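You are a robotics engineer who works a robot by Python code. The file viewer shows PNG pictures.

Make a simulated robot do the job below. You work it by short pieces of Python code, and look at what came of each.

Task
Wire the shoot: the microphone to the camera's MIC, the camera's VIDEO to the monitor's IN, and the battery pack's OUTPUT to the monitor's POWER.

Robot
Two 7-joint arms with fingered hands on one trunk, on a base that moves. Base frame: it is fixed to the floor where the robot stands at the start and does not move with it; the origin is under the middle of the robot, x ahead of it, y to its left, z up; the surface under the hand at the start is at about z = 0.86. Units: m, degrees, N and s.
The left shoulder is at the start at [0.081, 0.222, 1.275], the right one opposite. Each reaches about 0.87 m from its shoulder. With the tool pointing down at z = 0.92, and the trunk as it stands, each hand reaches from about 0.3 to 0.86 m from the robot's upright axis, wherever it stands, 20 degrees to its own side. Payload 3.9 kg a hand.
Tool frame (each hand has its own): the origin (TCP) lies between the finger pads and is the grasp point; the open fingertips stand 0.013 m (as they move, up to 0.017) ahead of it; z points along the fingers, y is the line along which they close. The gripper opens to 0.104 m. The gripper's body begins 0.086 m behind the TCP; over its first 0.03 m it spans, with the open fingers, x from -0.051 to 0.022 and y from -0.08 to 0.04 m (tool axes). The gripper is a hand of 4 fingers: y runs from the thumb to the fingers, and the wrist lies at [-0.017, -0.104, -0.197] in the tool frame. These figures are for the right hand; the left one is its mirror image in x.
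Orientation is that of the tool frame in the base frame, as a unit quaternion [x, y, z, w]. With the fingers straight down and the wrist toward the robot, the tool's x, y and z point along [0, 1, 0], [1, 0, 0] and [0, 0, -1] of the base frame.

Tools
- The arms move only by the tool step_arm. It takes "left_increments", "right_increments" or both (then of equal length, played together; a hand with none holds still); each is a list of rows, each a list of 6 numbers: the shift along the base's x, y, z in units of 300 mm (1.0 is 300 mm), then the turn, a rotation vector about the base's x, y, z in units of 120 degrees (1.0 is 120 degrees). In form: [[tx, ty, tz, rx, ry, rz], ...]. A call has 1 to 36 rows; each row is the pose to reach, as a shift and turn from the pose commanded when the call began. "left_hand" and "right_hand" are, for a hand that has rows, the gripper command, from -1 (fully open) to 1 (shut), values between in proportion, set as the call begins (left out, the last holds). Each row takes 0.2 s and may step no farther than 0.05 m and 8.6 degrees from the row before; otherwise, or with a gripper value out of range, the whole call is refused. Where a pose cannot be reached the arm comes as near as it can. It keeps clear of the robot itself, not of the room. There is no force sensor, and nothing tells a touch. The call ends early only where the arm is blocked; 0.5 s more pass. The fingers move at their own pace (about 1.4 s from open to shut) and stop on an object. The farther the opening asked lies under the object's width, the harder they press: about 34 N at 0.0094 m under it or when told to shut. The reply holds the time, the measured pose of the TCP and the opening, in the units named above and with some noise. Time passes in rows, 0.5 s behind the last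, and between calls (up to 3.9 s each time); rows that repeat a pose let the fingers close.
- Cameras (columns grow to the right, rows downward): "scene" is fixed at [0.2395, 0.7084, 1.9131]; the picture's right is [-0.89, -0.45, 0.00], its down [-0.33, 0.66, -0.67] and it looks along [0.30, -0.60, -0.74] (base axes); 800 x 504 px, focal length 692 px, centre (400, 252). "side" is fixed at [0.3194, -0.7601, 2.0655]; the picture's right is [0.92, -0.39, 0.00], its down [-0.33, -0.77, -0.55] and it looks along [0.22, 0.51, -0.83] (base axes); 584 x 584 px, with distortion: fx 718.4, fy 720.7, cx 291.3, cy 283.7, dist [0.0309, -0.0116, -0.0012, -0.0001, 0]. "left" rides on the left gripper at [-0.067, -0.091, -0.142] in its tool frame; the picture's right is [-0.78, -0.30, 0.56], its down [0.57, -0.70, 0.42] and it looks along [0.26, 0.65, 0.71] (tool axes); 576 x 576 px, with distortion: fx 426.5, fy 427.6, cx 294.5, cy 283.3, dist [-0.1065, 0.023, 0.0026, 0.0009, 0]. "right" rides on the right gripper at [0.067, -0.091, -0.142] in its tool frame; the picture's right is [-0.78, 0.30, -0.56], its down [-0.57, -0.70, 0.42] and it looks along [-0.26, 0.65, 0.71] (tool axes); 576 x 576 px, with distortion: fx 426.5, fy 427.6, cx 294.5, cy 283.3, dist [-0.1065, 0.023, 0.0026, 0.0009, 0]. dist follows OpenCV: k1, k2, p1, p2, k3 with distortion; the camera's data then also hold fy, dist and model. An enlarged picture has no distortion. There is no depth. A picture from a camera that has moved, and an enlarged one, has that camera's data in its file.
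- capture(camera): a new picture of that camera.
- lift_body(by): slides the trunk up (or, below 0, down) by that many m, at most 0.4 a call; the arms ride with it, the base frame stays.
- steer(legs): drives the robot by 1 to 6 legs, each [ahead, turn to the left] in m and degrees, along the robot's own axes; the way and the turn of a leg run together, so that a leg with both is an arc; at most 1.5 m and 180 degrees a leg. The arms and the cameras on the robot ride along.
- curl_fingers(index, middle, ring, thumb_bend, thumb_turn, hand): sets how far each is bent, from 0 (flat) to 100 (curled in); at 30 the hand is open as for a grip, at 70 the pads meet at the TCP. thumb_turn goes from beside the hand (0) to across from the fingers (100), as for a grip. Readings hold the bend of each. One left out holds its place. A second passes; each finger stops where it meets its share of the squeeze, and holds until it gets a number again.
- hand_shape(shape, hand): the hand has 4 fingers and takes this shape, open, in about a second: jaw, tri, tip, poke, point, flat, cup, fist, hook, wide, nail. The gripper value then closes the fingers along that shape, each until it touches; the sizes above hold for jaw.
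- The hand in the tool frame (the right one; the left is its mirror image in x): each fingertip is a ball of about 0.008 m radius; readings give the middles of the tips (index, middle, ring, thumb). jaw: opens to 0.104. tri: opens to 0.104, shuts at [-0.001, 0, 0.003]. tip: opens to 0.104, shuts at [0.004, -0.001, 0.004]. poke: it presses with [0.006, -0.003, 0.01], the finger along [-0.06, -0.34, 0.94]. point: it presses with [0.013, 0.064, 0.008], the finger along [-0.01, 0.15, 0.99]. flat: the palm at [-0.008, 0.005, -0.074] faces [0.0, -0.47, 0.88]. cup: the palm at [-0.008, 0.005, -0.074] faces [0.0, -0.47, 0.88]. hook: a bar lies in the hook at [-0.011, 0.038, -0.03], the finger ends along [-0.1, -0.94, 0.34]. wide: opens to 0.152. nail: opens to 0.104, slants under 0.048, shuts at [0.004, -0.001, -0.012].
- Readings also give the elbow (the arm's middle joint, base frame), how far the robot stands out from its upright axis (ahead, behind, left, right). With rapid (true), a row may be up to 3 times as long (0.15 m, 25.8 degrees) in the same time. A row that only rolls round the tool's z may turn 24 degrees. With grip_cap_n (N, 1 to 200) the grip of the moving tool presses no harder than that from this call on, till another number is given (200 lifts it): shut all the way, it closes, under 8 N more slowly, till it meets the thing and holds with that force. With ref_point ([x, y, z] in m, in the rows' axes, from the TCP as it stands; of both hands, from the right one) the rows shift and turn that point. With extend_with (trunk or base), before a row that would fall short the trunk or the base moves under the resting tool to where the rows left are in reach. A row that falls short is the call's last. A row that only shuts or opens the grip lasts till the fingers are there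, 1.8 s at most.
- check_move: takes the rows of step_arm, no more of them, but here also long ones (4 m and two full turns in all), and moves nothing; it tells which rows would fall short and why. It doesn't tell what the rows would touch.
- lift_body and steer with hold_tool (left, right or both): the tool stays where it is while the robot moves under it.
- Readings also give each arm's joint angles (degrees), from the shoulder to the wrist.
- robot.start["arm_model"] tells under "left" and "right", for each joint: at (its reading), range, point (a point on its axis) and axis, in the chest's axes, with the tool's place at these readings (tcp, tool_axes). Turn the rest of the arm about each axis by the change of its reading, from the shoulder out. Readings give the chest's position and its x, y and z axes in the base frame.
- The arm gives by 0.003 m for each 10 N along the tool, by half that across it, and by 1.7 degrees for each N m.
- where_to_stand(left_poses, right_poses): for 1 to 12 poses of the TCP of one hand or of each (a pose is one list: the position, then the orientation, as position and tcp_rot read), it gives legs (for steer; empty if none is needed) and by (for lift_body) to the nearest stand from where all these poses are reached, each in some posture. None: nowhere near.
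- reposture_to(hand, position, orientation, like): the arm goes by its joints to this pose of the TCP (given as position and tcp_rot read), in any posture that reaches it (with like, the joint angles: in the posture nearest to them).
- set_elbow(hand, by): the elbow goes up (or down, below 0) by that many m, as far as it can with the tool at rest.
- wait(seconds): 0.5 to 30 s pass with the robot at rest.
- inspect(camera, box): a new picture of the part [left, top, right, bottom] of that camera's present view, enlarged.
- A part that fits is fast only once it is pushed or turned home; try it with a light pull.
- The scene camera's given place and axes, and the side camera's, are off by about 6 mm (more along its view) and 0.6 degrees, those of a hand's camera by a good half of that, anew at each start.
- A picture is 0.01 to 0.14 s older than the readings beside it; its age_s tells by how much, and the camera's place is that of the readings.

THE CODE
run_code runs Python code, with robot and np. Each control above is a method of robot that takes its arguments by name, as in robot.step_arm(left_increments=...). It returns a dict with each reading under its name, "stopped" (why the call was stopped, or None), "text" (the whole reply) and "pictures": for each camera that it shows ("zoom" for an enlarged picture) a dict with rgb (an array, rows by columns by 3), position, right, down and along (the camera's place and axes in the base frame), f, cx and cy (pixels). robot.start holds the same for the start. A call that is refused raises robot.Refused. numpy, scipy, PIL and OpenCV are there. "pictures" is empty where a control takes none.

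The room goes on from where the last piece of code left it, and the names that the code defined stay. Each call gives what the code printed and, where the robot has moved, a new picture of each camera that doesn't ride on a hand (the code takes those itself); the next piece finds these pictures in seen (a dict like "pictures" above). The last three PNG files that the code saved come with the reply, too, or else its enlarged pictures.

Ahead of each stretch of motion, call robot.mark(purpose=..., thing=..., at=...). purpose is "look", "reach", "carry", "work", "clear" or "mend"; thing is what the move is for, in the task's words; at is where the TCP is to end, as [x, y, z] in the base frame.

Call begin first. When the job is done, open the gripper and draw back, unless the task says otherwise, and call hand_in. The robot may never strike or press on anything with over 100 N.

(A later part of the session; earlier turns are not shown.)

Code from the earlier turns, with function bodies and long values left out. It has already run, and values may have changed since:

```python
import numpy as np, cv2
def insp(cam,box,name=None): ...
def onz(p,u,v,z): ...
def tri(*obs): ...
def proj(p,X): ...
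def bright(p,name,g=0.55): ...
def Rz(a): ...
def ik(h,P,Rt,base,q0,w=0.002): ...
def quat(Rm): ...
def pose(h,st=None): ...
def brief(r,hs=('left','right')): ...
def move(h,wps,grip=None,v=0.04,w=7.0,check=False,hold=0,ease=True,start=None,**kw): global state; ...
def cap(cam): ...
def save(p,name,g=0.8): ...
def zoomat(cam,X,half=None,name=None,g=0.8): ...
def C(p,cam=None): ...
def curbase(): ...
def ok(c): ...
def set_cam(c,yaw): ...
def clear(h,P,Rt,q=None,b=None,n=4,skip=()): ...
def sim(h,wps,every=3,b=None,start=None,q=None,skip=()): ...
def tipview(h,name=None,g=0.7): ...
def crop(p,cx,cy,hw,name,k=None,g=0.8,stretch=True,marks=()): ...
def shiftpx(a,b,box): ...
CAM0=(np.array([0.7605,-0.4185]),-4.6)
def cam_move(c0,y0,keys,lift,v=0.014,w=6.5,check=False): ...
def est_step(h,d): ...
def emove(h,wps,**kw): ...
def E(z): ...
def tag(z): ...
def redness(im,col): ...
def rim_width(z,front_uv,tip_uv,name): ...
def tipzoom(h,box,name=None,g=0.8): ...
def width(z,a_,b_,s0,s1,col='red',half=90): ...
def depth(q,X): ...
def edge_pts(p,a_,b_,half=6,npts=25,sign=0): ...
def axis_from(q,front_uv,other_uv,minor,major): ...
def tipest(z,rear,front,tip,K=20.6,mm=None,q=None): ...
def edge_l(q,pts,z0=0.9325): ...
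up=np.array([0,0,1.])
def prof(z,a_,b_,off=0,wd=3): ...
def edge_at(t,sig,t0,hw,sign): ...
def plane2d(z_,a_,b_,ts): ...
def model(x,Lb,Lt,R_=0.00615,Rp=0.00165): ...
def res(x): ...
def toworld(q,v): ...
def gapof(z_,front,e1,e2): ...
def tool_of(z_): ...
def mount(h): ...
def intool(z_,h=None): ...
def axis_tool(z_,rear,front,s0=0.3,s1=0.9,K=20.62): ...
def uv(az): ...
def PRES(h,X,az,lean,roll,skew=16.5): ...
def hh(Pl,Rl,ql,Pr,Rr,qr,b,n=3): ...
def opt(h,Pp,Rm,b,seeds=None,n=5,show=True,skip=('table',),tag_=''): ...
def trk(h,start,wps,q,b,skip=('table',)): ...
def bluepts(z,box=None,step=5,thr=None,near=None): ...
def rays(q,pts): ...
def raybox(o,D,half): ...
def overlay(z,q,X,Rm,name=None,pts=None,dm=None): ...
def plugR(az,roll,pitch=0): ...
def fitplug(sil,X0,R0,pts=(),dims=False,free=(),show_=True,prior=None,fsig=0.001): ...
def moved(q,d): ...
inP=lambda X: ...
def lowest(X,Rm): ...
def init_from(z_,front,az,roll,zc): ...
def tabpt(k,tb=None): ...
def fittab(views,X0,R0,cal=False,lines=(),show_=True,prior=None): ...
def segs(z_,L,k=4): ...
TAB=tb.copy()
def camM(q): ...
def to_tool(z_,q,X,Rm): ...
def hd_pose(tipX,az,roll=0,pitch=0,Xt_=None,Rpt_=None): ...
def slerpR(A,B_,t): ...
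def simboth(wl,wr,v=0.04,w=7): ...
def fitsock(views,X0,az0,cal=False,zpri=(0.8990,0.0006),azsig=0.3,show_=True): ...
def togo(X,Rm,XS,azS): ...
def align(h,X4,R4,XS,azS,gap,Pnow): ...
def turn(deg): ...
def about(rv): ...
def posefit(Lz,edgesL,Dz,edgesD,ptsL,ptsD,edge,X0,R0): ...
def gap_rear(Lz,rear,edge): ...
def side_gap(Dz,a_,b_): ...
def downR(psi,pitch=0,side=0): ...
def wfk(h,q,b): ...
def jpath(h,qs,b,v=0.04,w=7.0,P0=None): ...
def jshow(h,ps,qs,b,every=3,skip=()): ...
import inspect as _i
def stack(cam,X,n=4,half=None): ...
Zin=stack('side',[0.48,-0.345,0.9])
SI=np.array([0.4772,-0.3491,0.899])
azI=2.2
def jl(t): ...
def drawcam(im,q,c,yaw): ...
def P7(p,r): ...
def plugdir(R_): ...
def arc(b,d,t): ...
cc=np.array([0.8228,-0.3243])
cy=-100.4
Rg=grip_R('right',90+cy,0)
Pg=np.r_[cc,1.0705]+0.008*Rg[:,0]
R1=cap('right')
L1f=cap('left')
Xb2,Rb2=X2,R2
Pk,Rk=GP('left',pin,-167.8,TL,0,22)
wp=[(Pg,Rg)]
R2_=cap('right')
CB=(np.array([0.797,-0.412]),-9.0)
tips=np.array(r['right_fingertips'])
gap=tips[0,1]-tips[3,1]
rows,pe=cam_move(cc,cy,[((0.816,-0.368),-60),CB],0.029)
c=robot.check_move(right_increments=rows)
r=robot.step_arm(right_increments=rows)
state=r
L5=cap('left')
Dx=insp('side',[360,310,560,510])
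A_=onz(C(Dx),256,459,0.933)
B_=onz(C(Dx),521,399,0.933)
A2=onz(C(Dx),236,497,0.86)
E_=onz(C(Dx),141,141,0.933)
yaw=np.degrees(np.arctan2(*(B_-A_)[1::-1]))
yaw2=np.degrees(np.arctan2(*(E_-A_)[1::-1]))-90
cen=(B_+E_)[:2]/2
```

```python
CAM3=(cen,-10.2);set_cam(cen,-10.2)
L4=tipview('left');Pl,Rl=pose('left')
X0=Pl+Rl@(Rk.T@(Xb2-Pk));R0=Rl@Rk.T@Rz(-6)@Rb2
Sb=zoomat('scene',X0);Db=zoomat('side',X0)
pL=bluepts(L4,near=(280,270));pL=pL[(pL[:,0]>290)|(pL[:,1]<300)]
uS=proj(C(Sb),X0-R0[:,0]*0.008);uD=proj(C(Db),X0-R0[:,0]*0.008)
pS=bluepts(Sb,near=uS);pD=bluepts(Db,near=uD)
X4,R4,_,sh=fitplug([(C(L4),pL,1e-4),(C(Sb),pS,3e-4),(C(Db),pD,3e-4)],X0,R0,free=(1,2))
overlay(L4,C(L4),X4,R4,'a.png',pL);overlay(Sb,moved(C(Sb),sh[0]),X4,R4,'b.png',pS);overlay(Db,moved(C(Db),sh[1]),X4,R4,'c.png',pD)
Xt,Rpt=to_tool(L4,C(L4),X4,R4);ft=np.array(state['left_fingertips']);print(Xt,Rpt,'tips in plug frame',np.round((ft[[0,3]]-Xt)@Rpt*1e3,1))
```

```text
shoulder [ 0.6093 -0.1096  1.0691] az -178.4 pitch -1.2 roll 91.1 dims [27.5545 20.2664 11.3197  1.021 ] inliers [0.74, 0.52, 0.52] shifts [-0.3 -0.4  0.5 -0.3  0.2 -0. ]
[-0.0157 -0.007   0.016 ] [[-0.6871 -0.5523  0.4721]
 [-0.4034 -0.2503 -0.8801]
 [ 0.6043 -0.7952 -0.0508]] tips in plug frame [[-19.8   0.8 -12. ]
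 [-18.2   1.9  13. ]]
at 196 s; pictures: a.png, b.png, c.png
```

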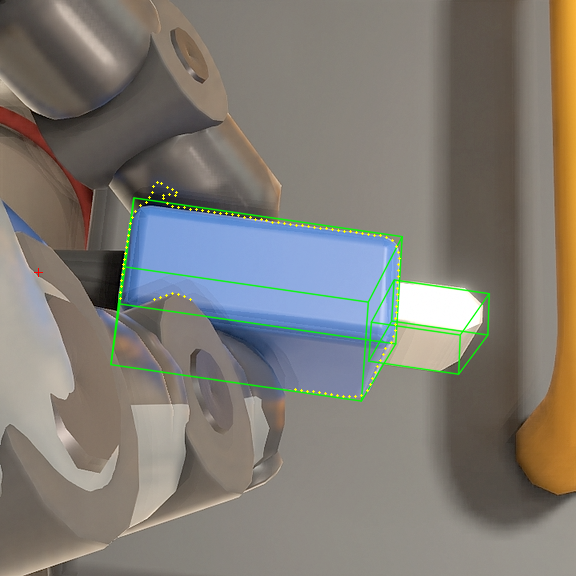

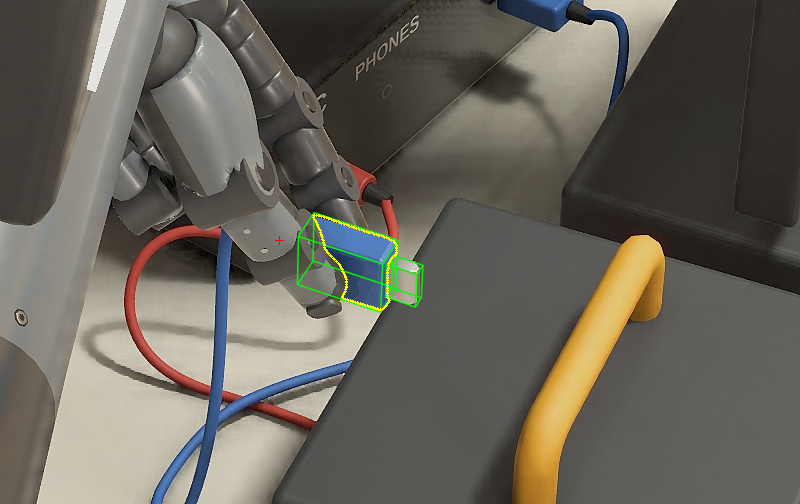

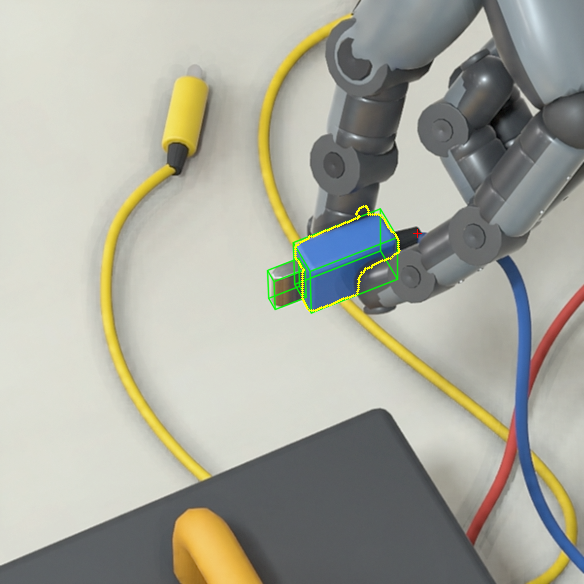

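```python
z1=insp('scene',[560,0,800,300]);bright(z1,'a.png',0.6)
z2=insp('side',[0,300,284,584]);bright(z2,'b.png',0.6)
b=curbase();b2=arc(b,-0.13,-22);print(b2)
nI=uv(azI);lI=np.cross(up,nI)
FIN=hd_pose(SI+nI*0.009,azI,0);PRE=hd_pose(SI-nI*0.016,azI,0)
q_=np.array(state['left_joint angles']);Pl,Rl=pose('left')
for t in np.linspace(0,1,6):
    q_,e=ik('left',Pl,Rl,arc(b,-0.13*t,-22*t),q_)
print('after the base move',np.round(q_),e);qW2=q_
def HP(pinch,az,roll,pitch=0): return hd_pose(np.array(pinch)+plugR(az,roll,pitch)[:,0]*0.028,az,roll,pitch)
lw3=[HP([0.62,-0.21,1.12],-205,88,-8),HP([0.53,-0.265,1.14],-255,70,-15),HP([0.43,-0.30,1.06],-305,40,-12),HP([0.405,-0.34,0.95],-345,10,-3),PRE]
qP=sim('left',lw3,2,start=(Pl,Rl),q=qW2,b=b2)
qF,e=ik('left',*FIN,b2,qP);print(np.round(qF),e,clear('left',*FIN,qF,b2,5))
```

```text
(np.float64(0.05839064410207778), np.float64(0.020340284843341435), -29.1, 1.3438)
after the base move [ 43.  60. -41.  95. 101. -67.  11.] 2.6639674321578766e-06
0 [ 46  58 -42  93 100 -69  10] 0.0 elb [0.5  0.26 1.26] [(0.109, 'ringpip', 'bat'), (0.113, 'idxpip', 'bath'), (0.121, 'ringpip', 'bath')]
2 [ 58  47 -45  82 100 -78   1] 0.0 elb [0.52 0.19 1.27] [(0.095, 'idxpip', 'scr'), (0.128, 'idxpip', 'bath'), (0.132, 'knuck', 'scr')]
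4 [ 66  38 -48  72  99 -84 -10] 0.0 elb [0.52 0.13 1.29] [(0.066, 'idxpip', 'scr'), (0.102, 'ringpip', 'scr'), (0.109, 'knuck', 'scr')]
6 [ 71  33 -51  70  97 -89 -18] 0.0 elb [0.52 0.1  1.3 ] [(0.044, 'idxpip', 'scr'), (0.07, 'ringpip', 'scr'), (0.091, 'knuck', 'scr')]
8 [ 74  30 -54  72  95 -92 -23] 0.0 elb [0.52 0.08 1.31] [(0.04, 'idxpip', 'scr'), (0.041, 'ringpip', 'scr'), (0.082, 'ringk', 'scr')]
10 [ 77  26 -57  76  93 -94 -28] 0.0 elb [0.51 0.06 1.32] [(0.035, 'ringpip', 'scr'), (0.051, 'idxpip', 'scr'), (0.078, 'ringk', 'scr')]
12 [ 78  25 -61  83  89 -94 -32] 0.0 elb [0.51 0.05 1.32] [(0.043, 'ringpip', 'scr'), (0.074, 'idxpip', 'scr'), (0.082, 'thumb', 'scr')]
14 [ 78  23 -66  91  82 -92 -33] 0.0 elb [0.5  0.04 1.32] [(0.072, 'ringpip', 'scr'), (0.082, 'thumb', 'scr'), (0.105, 'idxpip', 'scr')]
16 [ 79  20 -73  97  74 -89 -35] 0.0 elb [0.49 0.03 1.31] [(0.095, 'thumb', 'scr'), (0.111, 'ringpip', 'scr'), (0.131, 'heel', 'scr')]
18 [ 79  18 -81 101  65 -86 -38] 0.0 elb [0.49 0.02 1.3 ] [(0.113, 'thumb', 'scr'), (0.142, 'ringpip', 'scr'), (0.147, 'idxpip', 'bat')]
20 [ 78  18 -89 105  51 -80 -39] 0.0 elb [0.49 0.02 1.29] [(0.129, 'thumb', 'scr'), (0.133, 'idxpip', 'mon'), (0.14, 'idxpip', 'bat')]
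22 [ 76  17 -99 106  34 -73 -38] 0.0 elb [0.48 0.03 1.28] [(0.117, 'idxpip', 'mon'), (0.132, 'ringpip', 'mon'), (0.132, 'thumb', 'bat')]
24 [  73   16 -108  102   16  -65  -37] 0.0 elb [0.48 0.03 1.26] [(0.106, 'idxpip', 'mon'), (0.111, 'idxpip', 'table'), (0.113, 'thumb', 'mon')]
26 [  68   17 -115   93   -5  -53  -32] 0.0 elb [0.48 0.05 1.23] [(0.073, 'idxpip', 'table'), (0.076, 'thumb', 'mon'), (0.089, 'idxpip', 'mon')]
28 [  64   18 -117   84  -21  -43  -25] 0.0 elb [0.47 0.06 1.21] [(0.046, 'idxpip', 'table'), (0.048, 'thumb', 'mon'), (0.057, 'hcam', 'bat')]
[  64.   20. -116.   83.  -23.  -40.  -24.] 3.896848575000099e-06 [(0.021, 'idxpip', 'table'), (0.024, 'thumb', 'mon'), (0.032, 'hcam', 'bat'), (0.042, 'idxpip', 'mon'), (0.048, 'knuck', 'table')]
at 196 s; pictures: a.png, b.png
```

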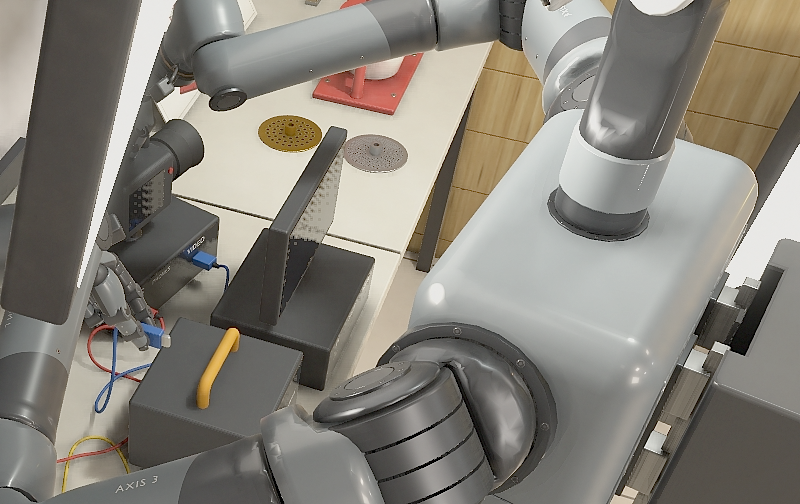

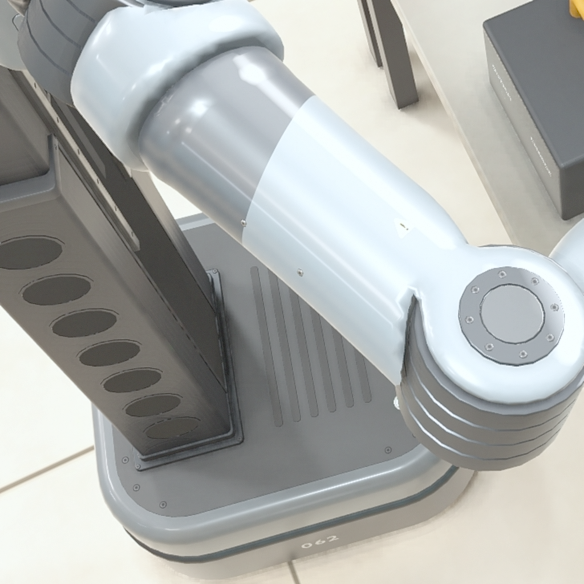

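```python
R2_['cam']='right'
print(tri((C(L1f),515,53),(C(L5),508,106)))
print(tri((C(R1),531,162),(C(R2_),543,154)))
X_=tri((C(L1f),515,53),(C(L5),508,106))[0];print(proj(C(R1),X_),proj(C(R2_),X_))
sc=cap('scene');sc['cam']='scene';print(proj(C(sc),X_));print([np.round(onz(C(sc),775,165,z),2) for z in(1.4,1.2,1.0,0.8,0.6)])
crop(L5,520,80,56,'a.png');crop(L1f,520,56,56,'b.png');crop(R2_,510,170,60,'c.png')
```

```text
(array([ 0.022 , -1.4805,  0.3137]), [0.0026, 0.0026])
(array([-0.1964, -1.6605,  0.8635]), [0.0011, 0.0011])
[386.5416 240.1611] [395.3268 234.2226]
[733.3703 171.2651]
[array([ 0.12, -0.02,  1.4 ]), array([ 0.08, -0.31,  1.2 ]), array([ 0.04, -0.6 ,  1.  ]), array([-0.  , -0.88,  0.8 ]), array([-0.04, -1.17,  0.6 ])]
a.png origin 464 24 scale 6
b.png origin 464 0 scale 6
c.png origin 450 110 scale 6
at 196 s; pictures: a.png, b.png, c.png
```

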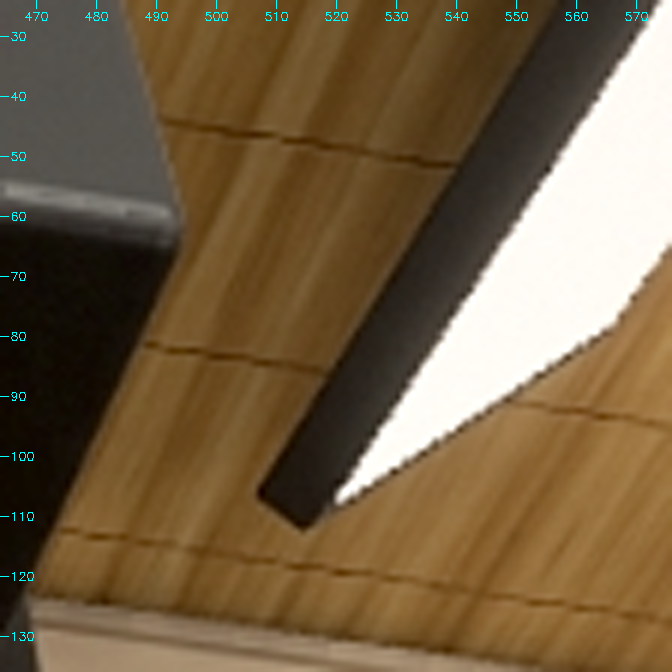

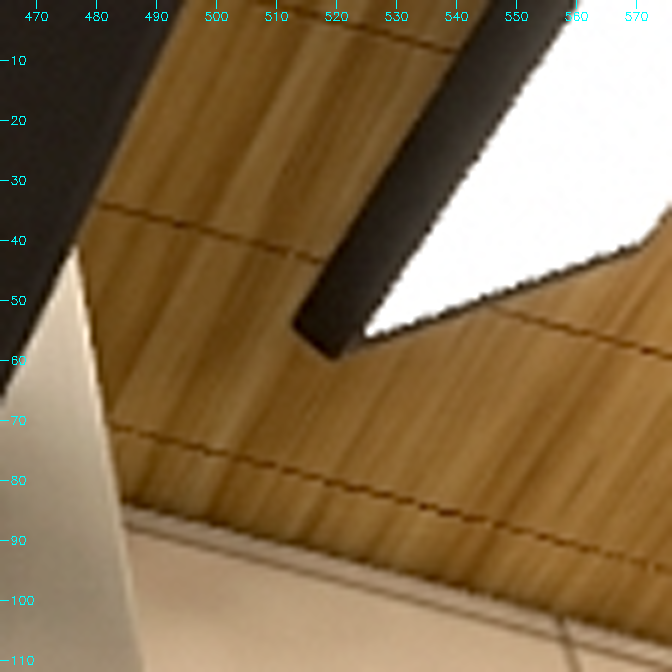

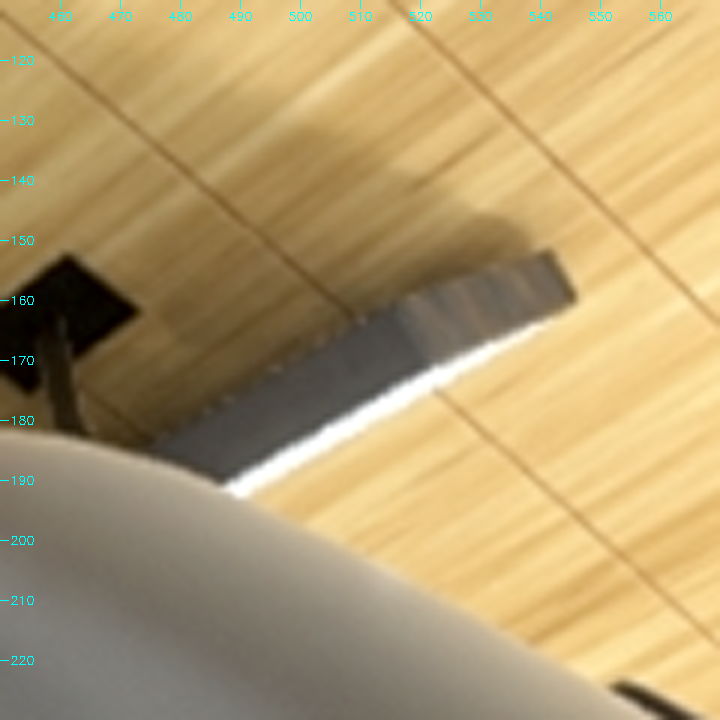

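```python
Pr,Rr=pose('right');b=curbase()
wp=[(Pr+[0,0,0.004],Rr),(Pr+[0,-0.005,0.045],Rr),(np.array([0.775,-0.48,1.15]),Rz(8)@Rr)]
qn=sim('right',wp,2);c=move('right',wp,check=True);assert ok(c)
for t in np.linspace(0,1,6):
    bb=arc(b,-0.13*t,-22*t);p_,r_=wfk('right',qn,bb);print(np.round(p_,2),clear('right',p_,r_,qn,bb,2))
robot.mark(purpose='clear',thing='camera handle',at=[0.775,-0.48,1.15])
r=robot.step_arm(right_increments=[[0]*6],right_hand=0.25);state=r;print(r['right_opening'],r['right_fingertips'])
r=move('right',wp,v=0.03)
Dx=insp('side',[360,310,560,510]);Dx['cam']='side';bright(Dx,'a.png',0.6)
```

```text
0 [ 56  74 -66 100  56 -52  53] 0.0 elb [ 0.37 -0.51  1.33] [(0.026, 'ringpip', 'camh'), (0.035, 'idxpip', 'camh'), (0.039, 'thumb', 'camh')]
2 [ 59  81 -63 101  69 -52  39] 0.0 elb [ 0.35 -0.52  1.36] [(0.075, 'ringpip', 'camh'), (0.078, 'idxpip', 'camh'), (0.089, 'thumb', 'camh')]
4 [ 57  86 -61 100  78 -49  27] 0.0 elb [ 0.32 -0.53  1.38] [(0.083, 'idxpip', 'camh'), (0.096, 'ringpip', 'camh'), (0.104, 'thumb', 'camh')]
5 rows: every row is in reach
right fingertips at the last pose, as now bent (base frame): [[0.775, -0.474, 1.147], [0.771, -0.492, 1.147], [0.777, -0.511, 1.15], [0.764, -0.482, 1.149]]
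[ 0.78 -0.48  1.15] [(0.083, 'idxpip', 'camh'), (0.096, 'ringpip', 'camh')]
[ 0.71 -0.52  1.15] [(0.1, 'idxpip', 'camh'), (0.116, 'thumb', 'scr')]
[ 0.65 -0.56  1.15] [(0.081, 'thumb', 'scr'), (0.123, 'heel', 'scr')]
[ 0.58 -0.59  1.15] [(0.085, 'thumb', 'scr'), (0.091, 'idxpip', 'scr')]
[ 0.51 -0.61  1.15] [(0.1, 'idxpip', 'scr'), (0.122, 'thumb', 'scr')]
[ 0.44 -0.63  1.15] [(0.137, 'idxpip', 'scr'), (0.17, 'knuck', 'scr')]
0.0386 [[0.0094, 0.0271, 0.004], [-0.011, 0.0279, 0.0041], [-0.0321, 0.0279, -0.0002], [-0.0006, -0.0288, 0.0027]]
t 199.1 stopped None base [0.1813, -0.0199, -7.2] chest z 1.3422
  right [0.7752, -0.4794, 1.1507] [0.712, 0.702, -0.003, -0.004] open 0.0381 q [58.4, 86.3, -61.9, 100.1, 78.3, -48.6, 27.7] elbow [0.3227, -0.5258, 1.3756]
at 199 s; pictures: scene, side, a.png
```

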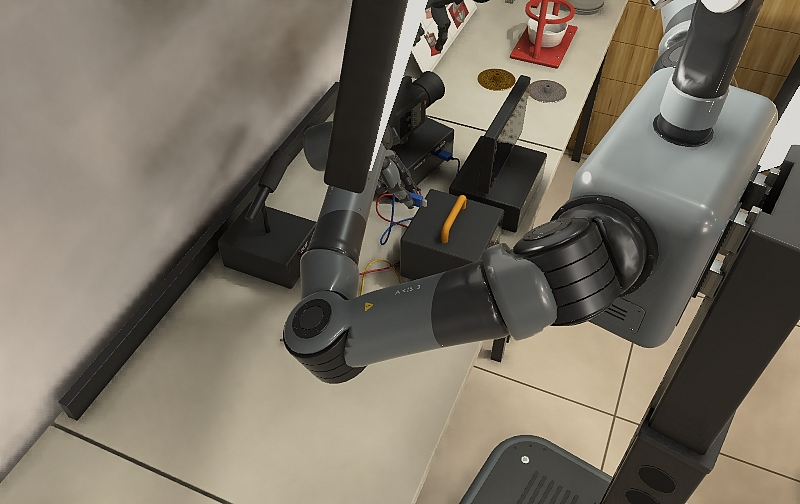

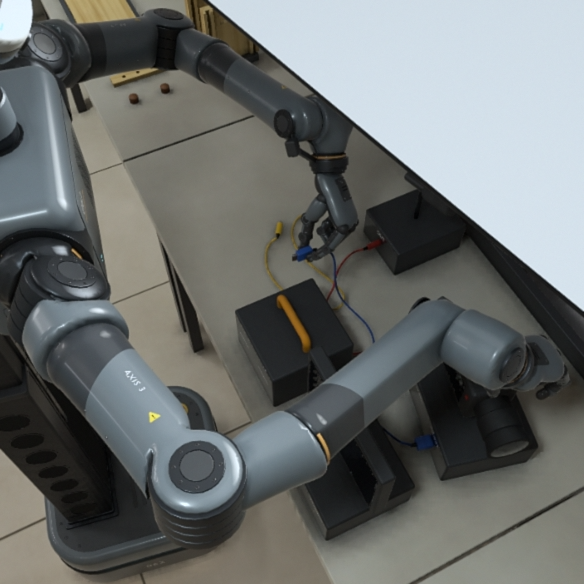

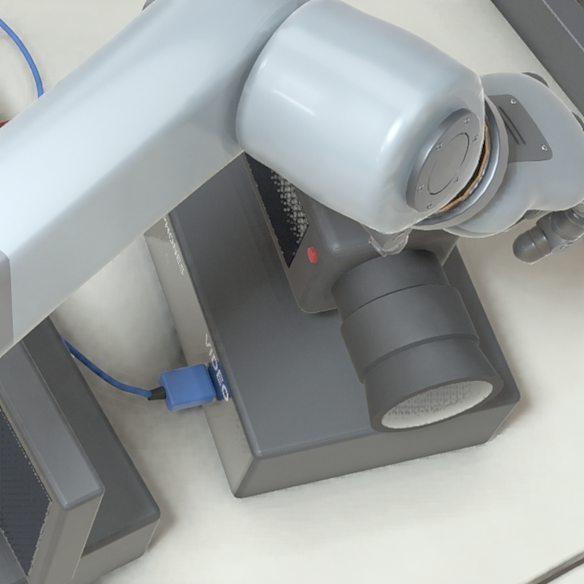

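```python
Pl0,Rl0=pose('left')
robot.mark(purpose='carry',thing='blue plug for the monitor IN (stand for the front sockets)',at=[float(x) for x in Pl0])
r=robot.steer(legs=[[-0.13,-22]],hold_tool='left');state=r;brief(r)
L6=tipview('left','a.png');print(shiftpx(L4,L6,(130,190,500,410)))
Rv=cap('right');Rv['cam']='right';save(Rv,'b.png',0.7)
```

```text
t 203.2 stopped None base [0.0599, 0.0213, -29.3] chest z 1.3422
  left [0.6298, -0.105, 1.0728] [0.919, 0.245, -0.306, -0.039] open 0.0052 q [42.3, 61.6, -40.5, 97.1, 101.1, -66.3, 11.7] elbow [0.4943, 0.2879, 1.2603]
  right [0.4392, -0.6264, 1.1501] [0.833, 0.553, -0.001, -0.005] open 0.0381 q [57.9, 86.2, -61.1, 100.1, 78.0, -48.9, 27.9] elbow [0.0022, -0.5026, 1.3738]
((1.647747453882431, 1.843711233197567), 0.27650893192997683)
at 203 s; pictures: scene, side, a.png, b.png
```

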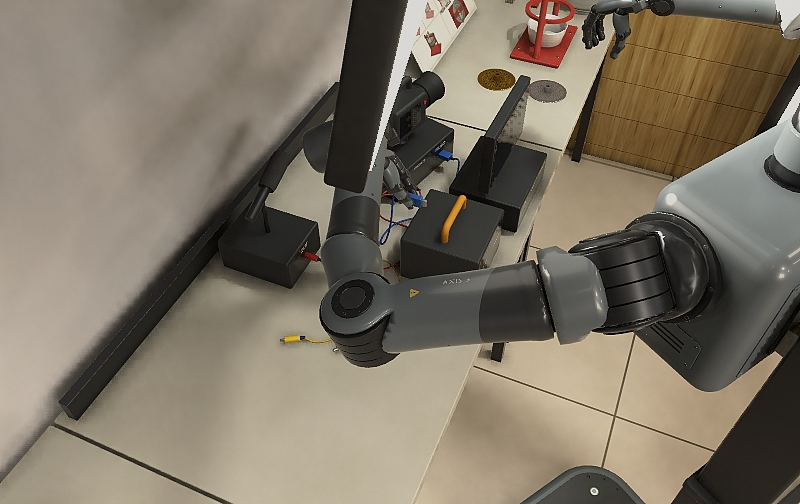

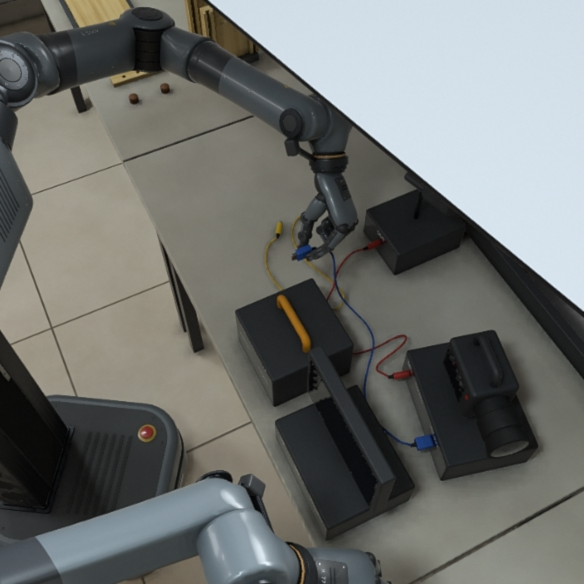

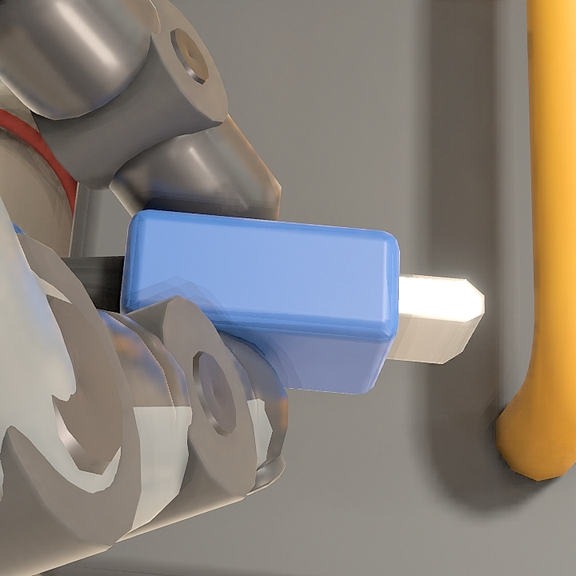

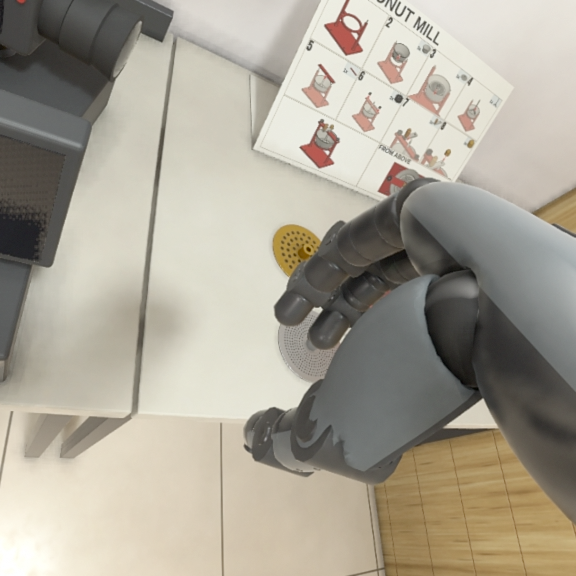

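```python
b=curbase()
PRE=hd_pose(SI-nI*0.016+[0,0,0.001],azI,0)
lw3=[HP([0.605,-0.225,1.125],-180,90,0),HP([0.50,-0.258,1.13],-195,88,0),HP([0.425,-0.272,1.085],-245,70,0),HP([0.405,-0.305,1.02],-305,38,0),HP([0.415,-0.342,0.945],-350,6,0),PRE]
qP=sim('left',lw3,2);c=move('left',lw3,check=True)
```

```text
0 [ 45  59 -41  96 100 -67  13] 0.0 elb [0.5  0.27 1.26] [(0.11, 'ringpip', 'bat'), (0.114, 'idxpip', 'bath'), (0.12, 'ringpip', 'bath')]
2 [ 55  51 -45  90  97 -70  20] 0.0 elb [0.52 0.22 1.27] [(0.097, 'idxpip', 'scr'), (0.131, 'ringpip', 'bath'), (0.135, 'idxpip', 'bath')]
4 [ 60  44 -48  90  97 -73  22] 0.0 elb [0.52 0.17 1.27] [(0.041, 'idxpip', 'scr'), (0.062, 'ringpip', 'scr'), (0.089, 'knuck', 'scr')]
6 [ 62  40 -51  95  97 -75  22] 0.0 elb [0.52 0.15 1.27] [(0.017, 'ringpip', 'scr'), (0.04, 'idxpip', 'scr'), (0.051, 'ringk', 'scr')]
8 [ 66  34 -54  91  98 -82  15] 0.0 elb [0.52 0.11 1.28] [(0.021, 'ringpip', 'scr'), (0.044, 'ringk', 'scr'), (0.063, 'palm', 'scr')]
10 [ 70  27 -58  86  98 -88   6] 0.0 elb [0.51 0.08 1.28] [(0.045, 'ringk', 'scr'), (0.048, 'ringpip', 'scr'), (0.057, 'palm', 'scr')]
12 [ 74  20 -62  80  97 -93  -3] 0.0 elb [0.5  0.04 1.29] [(0.064, 'palm', 'scr'), (0.065, 'ringk', 'scr'), (0.073, 'ringpip', 'scr')]
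14 [ 77  15 -67  76  94 -96 -12] 0.0 elb [0.48 0.01 1.3 ] [(0.085, 'palm', 'scr'), (0.092, 'thumb', 'scr'), (0.093, 'flange', 'scr')]
16 [ 79  12 -71  79  89 -96 -18] 0.0 elb [ 0.47 -0.01  1.3 ] [(0.105, 'thumb', 'scr'), (0.113, 'flange', 'scr'), (0.114, 'palm', 'scr')]
18 [ 81   9 -77  81  83 -95 -23] 0.0 elb [ 0.46 -0.02  1.3 ] [(0.119, 'thumb', 'scr'), (0.134, 'ringpip', 'scr'), (0.137, 'flange', 'scr')]
20 [ 83   7 -82  85  77 -93 -28] 0.0 elb [ 0.45 -0.03  1.3 ] [(0.133, 'thumb', 'scr'), (0.137, 'ringpip', 'mon'), (0.15, 'ringpip', 'scr')]
22 [ 84   6 -89  88  70 -90 -33] 0.0 elb [ 0.45 -0.03  1.31] [(0.133, 'ringpip', 'mon'), (0.142, 'idxpip', 'mon'), (0.144, 'thumb', 'scr')]
24 [ 84   7 -95  94  60 -85 -34] 0.0 elb [ 0.45 -0.03  1.31] [(0.13, 'ringpip', 'mon'), (0.131, 'idxpip', 'mon'), (0.147, 'idxpip', 'bat')]
26 [  84   10 -102  101   46  -77  -33] 0.0 elb [ 0.47 -0.01  1.31] [(0.119, 'idxpip', 'mon'), (0.128, 'ringpip', 'mon'), (0.138, 'thumb', 'bat')]
28 [  83   13 -110  104   30  -69  -32] 0.0 elb [ 0.47 -0.    1.3 ] [(0.105, 'idxpip', 'mon'), (0.12, 'idxpip', 'table'), (0.123, 'ringpip', 'mon')]
30 [  79   14 -117  101   10  -61  -28] 0.0 elb [0.48 0.01 1.28] [(0.093, 'idxpip', 'mon'), (0.093, 'idxpip', 'table'), (0.099, 'thumb', 'mon')]
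32 [  72   16 -123   89  -13  -49  -20] 0.0 elb [0.48 0.04 1.25] [(0.054, 'idxpip', 'table'), (0.058, 'thumb', 'mon'), (0.069, 'hcam', 'bat')]
33 [  70   16 -123   85  -20  -45  -17] 0.0 elb [0.48 0.04 1.24] [(0.046, 'idxpip', 'table'), (0.048, 'thumb', 'mon'), (0.057, 'hcam', 'bat')]
34 rows: every row is in reach
left fingertips at the last pose, as now bent (base frame): [[0.433, -0.351, 0.889], [0.386, -0.312, 0.912], [0.37, -0.316, 0.924], [0.434, -0.35, 0.913]]
at 203 s; pictures: scene, side
```

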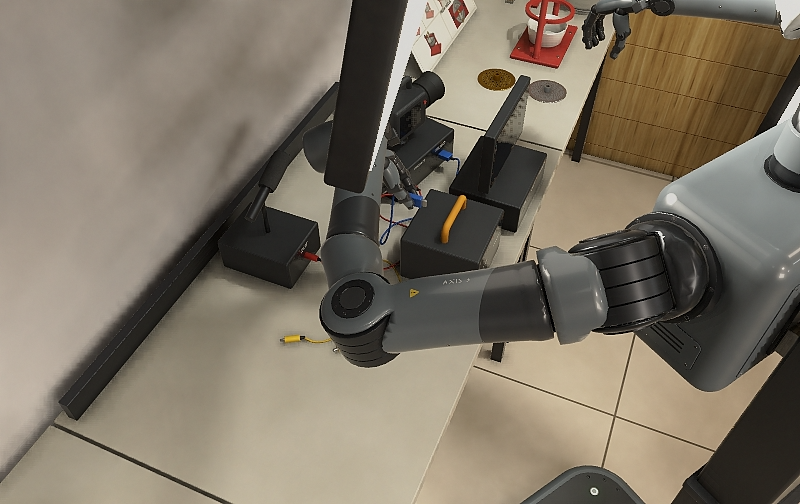

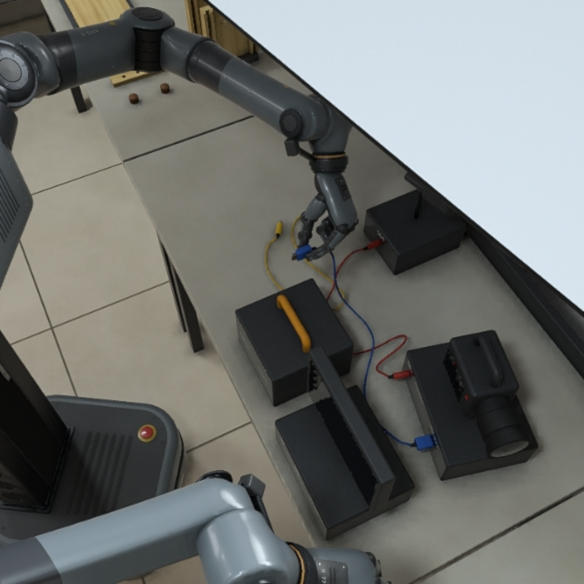

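```python
lw3[0]=HP([0.605,-0.222,1.135],-180,90,0);lw3[1]=HP([0.50,-0.255,1.14],-195,88,0)
wp=lw3[:3]
c=move('left',wp,check=True);assert ok(c)
robot.mark(purpose='carry',thing='blue plug for the monitor IN',at=[float(x) for x in PRE[0]])
r=move('left',wp,v=0.03)
Dz=insp('side',[250,260,450,460]);bright(Dz,'a.png',0.6);L7=cap('left');save(L7,'b.png',0.7)
```

```text
16 rows: every row is in reach
left fingertips at the last pose, as now bent (base frame): [[0.416, -0.278, 1.082], [0.441, -0.315, 1.129], [0.46, -0.325, 1.129], [0.435, -0.268, 1.091]]
t 207.1 stopped None base [0.0599, 0.0213, -29.3] chest z 1.3422
  left [0.4278, -0.2754, 1.0876] [0.91, -0.235, -0.114, -0.321] open 0.0052 q [75.6, 15.9, -63.9, 76.3, 95.3, -96.4, -9.0] elbow [0.4856, 0.0177, 1.2876]
at 208 s; pictures: scene, side, a.png, b.png
```

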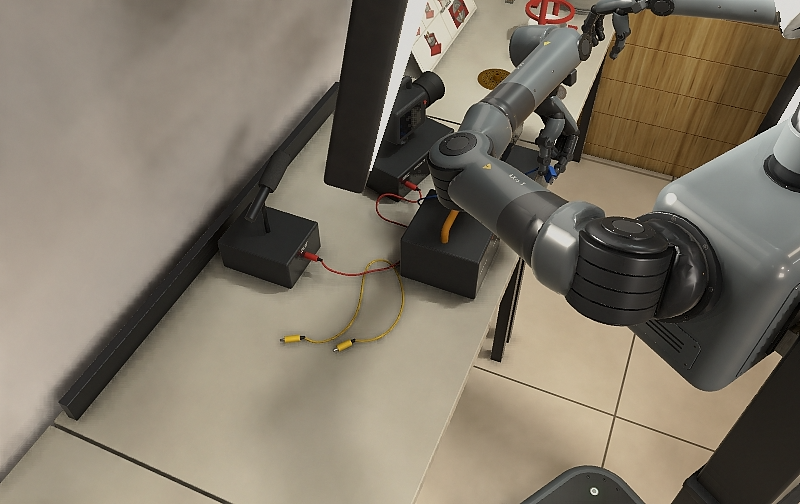

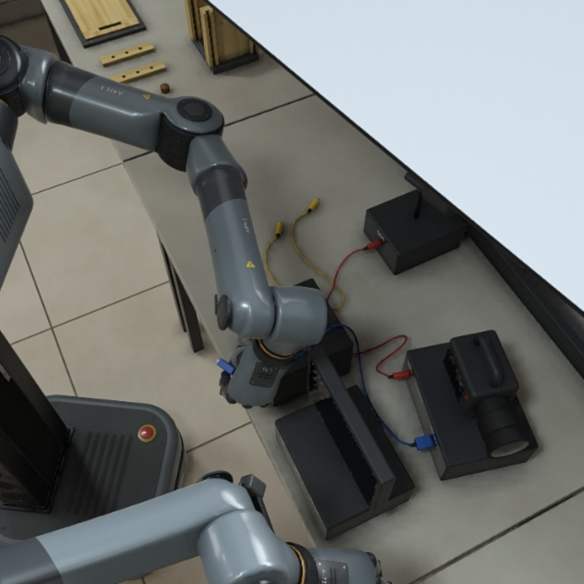

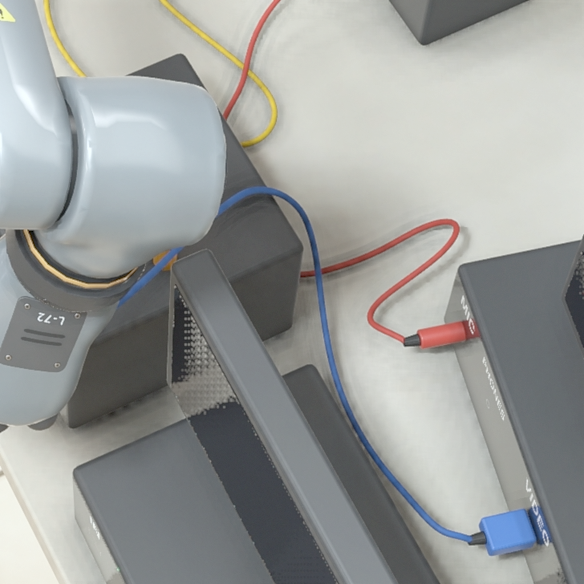

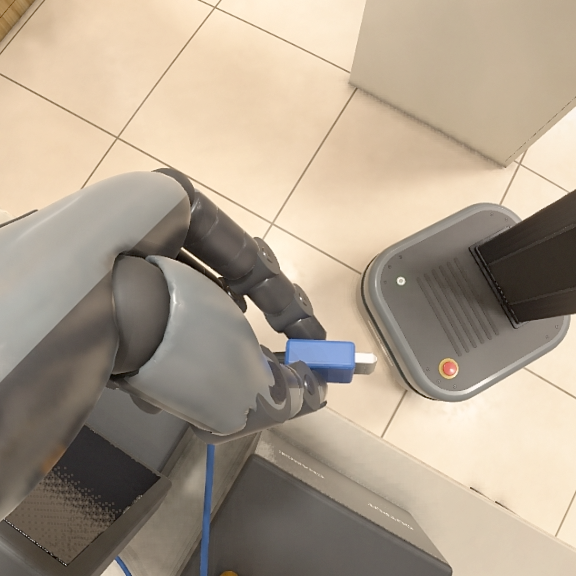

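```python
Dz=zoomat('side',[0.59,-0.23,1.0],name='a.png',g=0.6);Lz=tipzoom('left',[150,432,294,576],'b.png',0.6);Sz=zoomat('scene',[0.6,-0.25,1.0],name='c.png',g=0.6)
for X in ([0.576,-0.228,0.971],[0.576,-0.225,1.005],[0.655,-0.254,0.971],[0.5,-0.264,0.971]): print(X,proj(C(Dz),X),proj(C(Lz),X))
```

```text
[0.576, -0.228, 0.971] [250.7896 344.6217] [321.9569 618.049 ]
[0.576, -0.225, 1.005] [248.7614 278.6456] [304.3606 760.5171]
[0.655, -0.254, 0.971] [536.0827 323.0463] [-81.9232 967.5961]
[0.5, -0.264, 0.971] [ 55.2046 542.2682] [399.9365 103.472 ]
at 212 s; pictures: a.png, b.png, c.png
```

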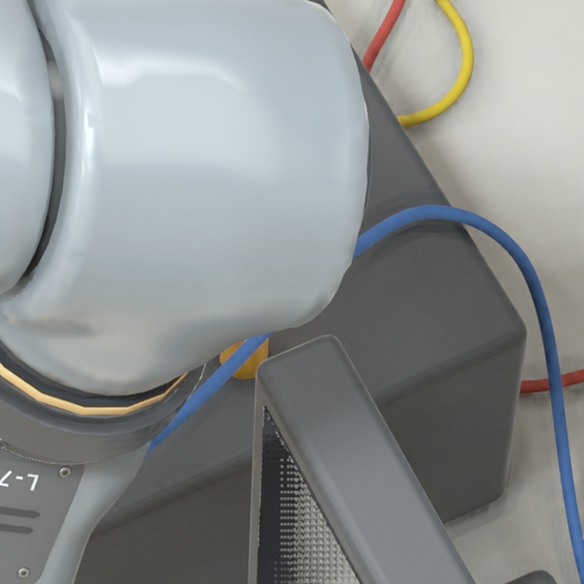

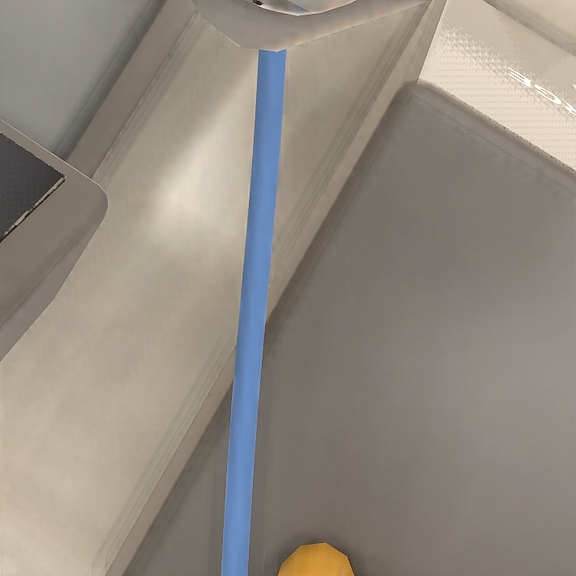

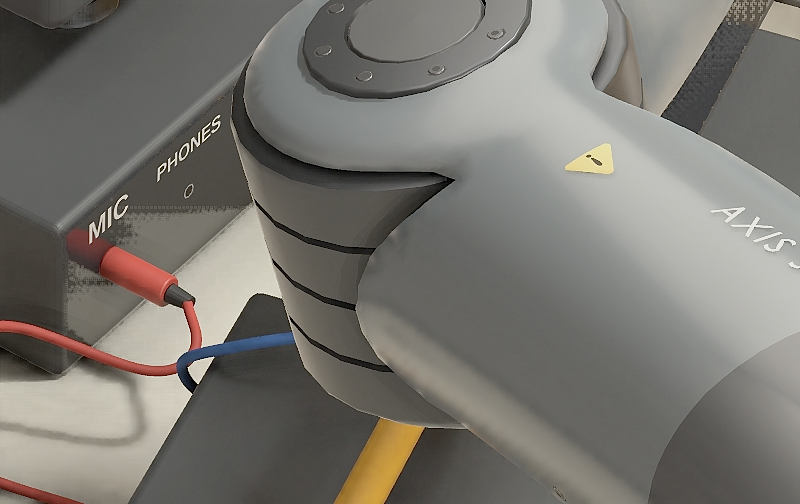

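```python
wp=[HP([0.408,-0.31,1.03],-300,40,0),HP([0.412,-0.345,0.975],-338,14,0)]
qP=sim('left',wp,3);c=move('left',wp,check=True);assert ok(c)
r=move('left',wp,v=0.02,w=7)
Dz=insp('side',[230,290,430,490]);bright(Dz,'a.png',0.6);L7=cap('left');save(L7,'b.png',0.7)
```

```text
0 [ 76  15 -65  76  94 -96 -11] 0.0 elb [0.48 0.01 1.29] [(0.081, 'palm', 'scr'), (0.09, 'ringk', 'scr'), (0.09, 'thumb', 'scr')]
3 [ 80  10 -72  78  87 -96 -20] 0.0 elb [ 0.46 -0.01  1.3 ] [(0.109, 'thumb', 'scr'), (0.121, 'ringpip', 'scr'), (0.122, 'flange', 'scr')]
6 [ 83   6 -81  81  78 -94 -28] 0.0 elb [ 0.45 -0.03  1.3 ] [(0.129, 'thumb', 'scr'), (0.138, 'ringpip', 'mon'), (0.146, 'ringpip', 'scr')]
9 [ 84   4 -90  87  68 -90 -34] 0.0 elb [ 0.44 -0.04  1.31] [(0.132, 'ringpip', 'mon'), (0.138, 'idxpip', 'mon'), (0.144, 'thumb', 'scr')]
12 [  84    8 -100   97   50  -79  -34] 0.0 elb [ 0.46 -0.02  1.31] [(0.119, 'idxpip', 'mon'), (0.127, 'ringpip', 'mon'), (0.142, 'idxpip', 'bat')]
15 [  83   10 -111  100   29  -69  -32] 0.0 elb [ 0.47 -0.01  1.3 ] [(0.101, 'idxpip', 'mon'), (0.115, 'idxpip', 'table'), (0.12, 'ringpip', 'mon')]
16 [  83   10 -112  100   26  -68  -32] 0.0 elb [ 0.47 -0.01  1.3 ] [(0.099, 'idxpip', 'mon'), (0.111, 'idxpip', 'table'), (0.118, 'thumb', 'mon')]
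17 rows: every row is in reach
left fingertips at the last pose, as now bent (base frame): [[0.41, -0.343, 0.965], [0.356, -0.328, 0.997], [0.343, -0.34, 1.008], [0.413, -0.347, 0.988]]
t 215.5 stopped None base [0.0599, 0.0213, -29.3] chest z 1.3427
  left [0.4073, -0.3457, 0.9771] [-0.507, 0.601, -0.578, 0.217] open 0.004 q [83.3, 9.6, -112.7, 99.4, 25.8, -67.9, -31.1] elbow [0.4663, -0.0124, 1.301]
at 216 s; pictures: scene, side, a.png, b.png
```

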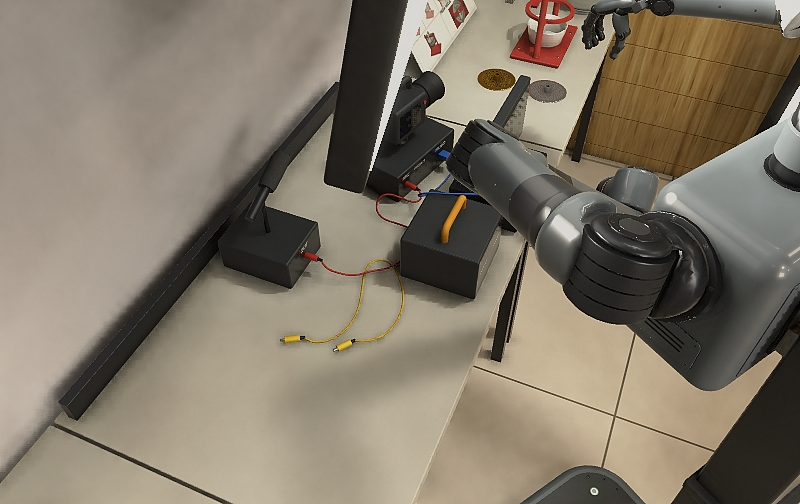

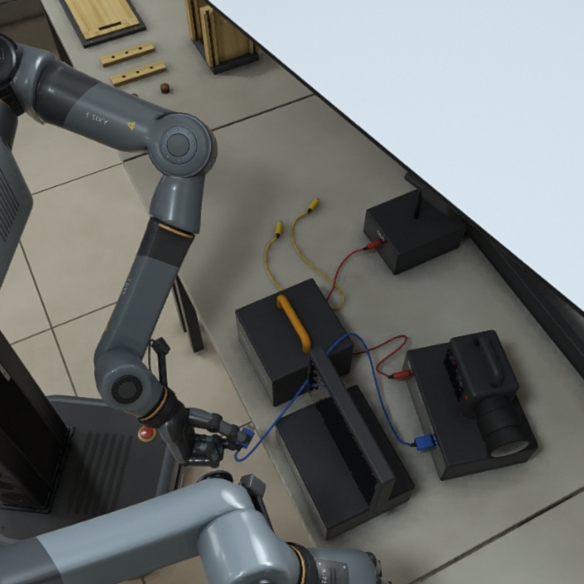

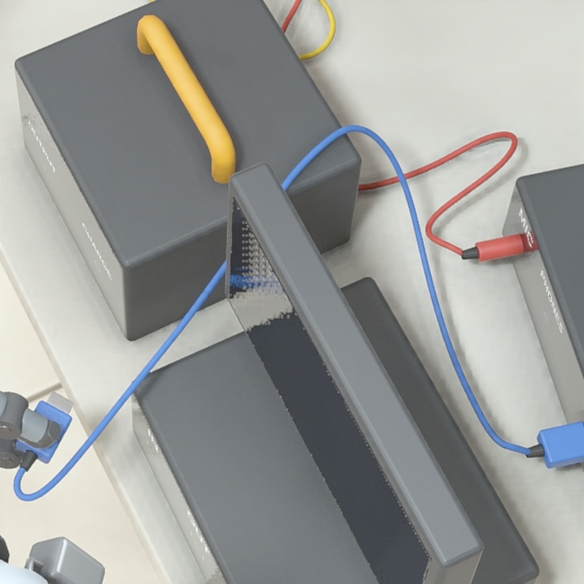

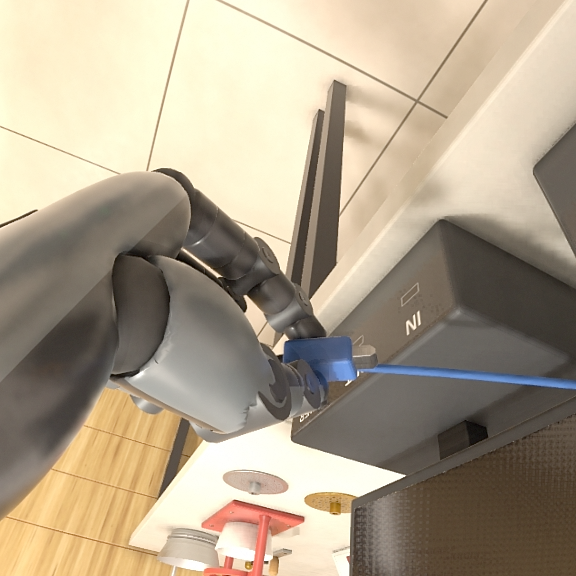

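```python
Ls=tipzoom('left',[363,247,459,343],'a.png',0.6);L8=tipview('left','b.png',0.6)
print(proj(C(Ls),SI))
crop(Ls,288,288,100,'c.png',marks=[proj(C(Ls),SI)])
```

```text
[290.8435 270.3111]
c.png origin 188 188 scale 3
at 216 s; pictures: a.png, b.png, c.png
```

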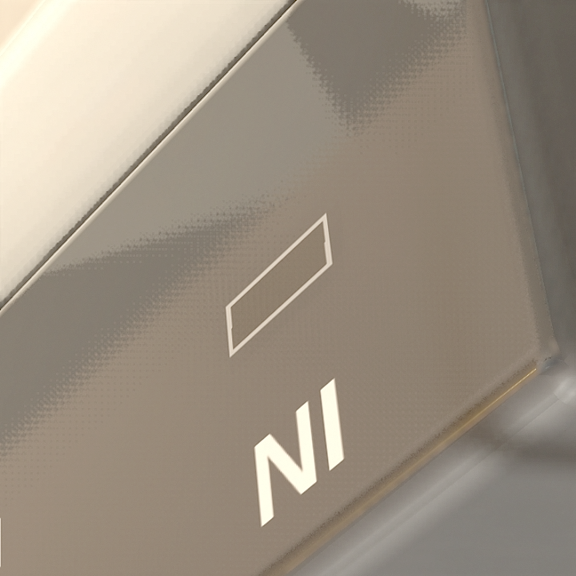

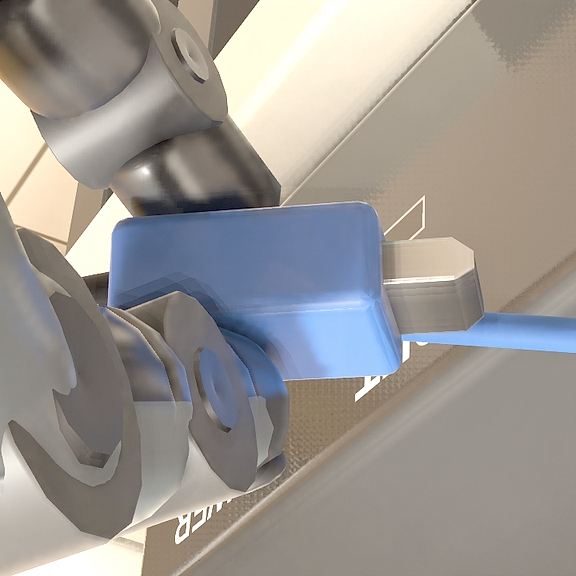

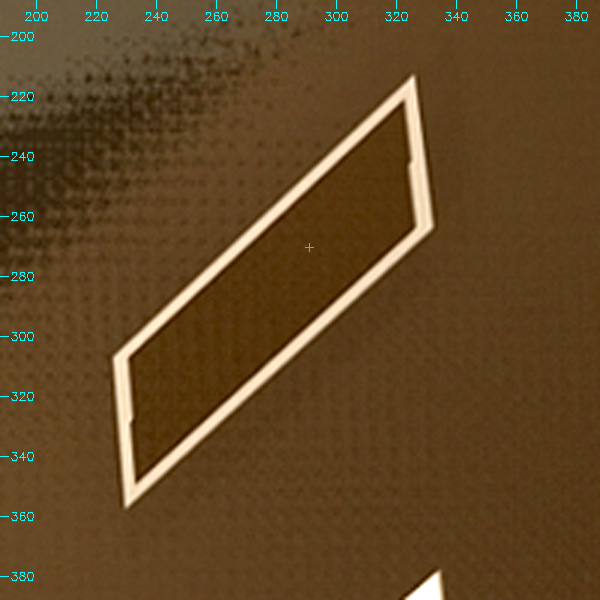

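```python
cL={'+-':(326,212.5),'++':(332.5,264),'-+':(229.5,357.5),'--':(225.5,306)}
cD={'++':(285.0,269.3),'+-':(284.2,278.5),'-+':(310.1,319.5),'--':(309.4,328.2)}
for zp in((0.899,0.0006),(0.899,0.005)):
    SI2,az2,shs,_=fitsock([(C(Ls),cL,1.0,0.0008),(C(Zin),cD,0.7,0.0006)],SI,azI,zpri=zp)
Db=zoomat('side',pose('left')[0]+[0.015,0,0]);Pl,Rl=pose('left');X0=Pl+Rl@Xt;R0=Rl@Rpt
overlay(Db,C(Db),X0,R0,'b.png');overlay(L8,C(L8),X0,R0,'a.png');print(state['left_fingertips'])
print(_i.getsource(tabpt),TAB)
```

```text
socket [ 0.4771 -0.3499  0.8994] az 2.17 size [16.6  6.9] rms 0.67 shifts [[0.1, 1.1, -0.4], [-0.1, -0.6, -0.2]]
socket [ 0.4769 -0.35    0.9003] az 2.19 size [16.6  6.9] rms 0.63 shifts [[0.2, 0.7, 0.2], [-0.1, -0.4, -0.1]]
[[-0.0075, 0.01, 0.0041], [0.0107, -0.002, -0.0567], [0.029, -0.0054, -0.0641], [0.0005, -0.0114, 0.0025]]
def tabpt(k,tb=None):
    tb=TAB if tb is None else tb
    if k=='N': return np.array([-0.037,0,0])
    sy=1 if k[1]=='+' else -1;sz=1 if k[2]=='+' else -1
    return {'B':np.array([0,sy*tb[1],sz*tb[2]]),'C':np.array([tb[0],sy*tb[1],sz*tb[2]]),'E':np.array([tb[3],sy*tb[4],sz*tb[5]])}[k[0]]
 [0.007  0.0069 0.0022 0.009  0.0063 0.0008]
at 216 s; pictures: b.png, a.png
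```

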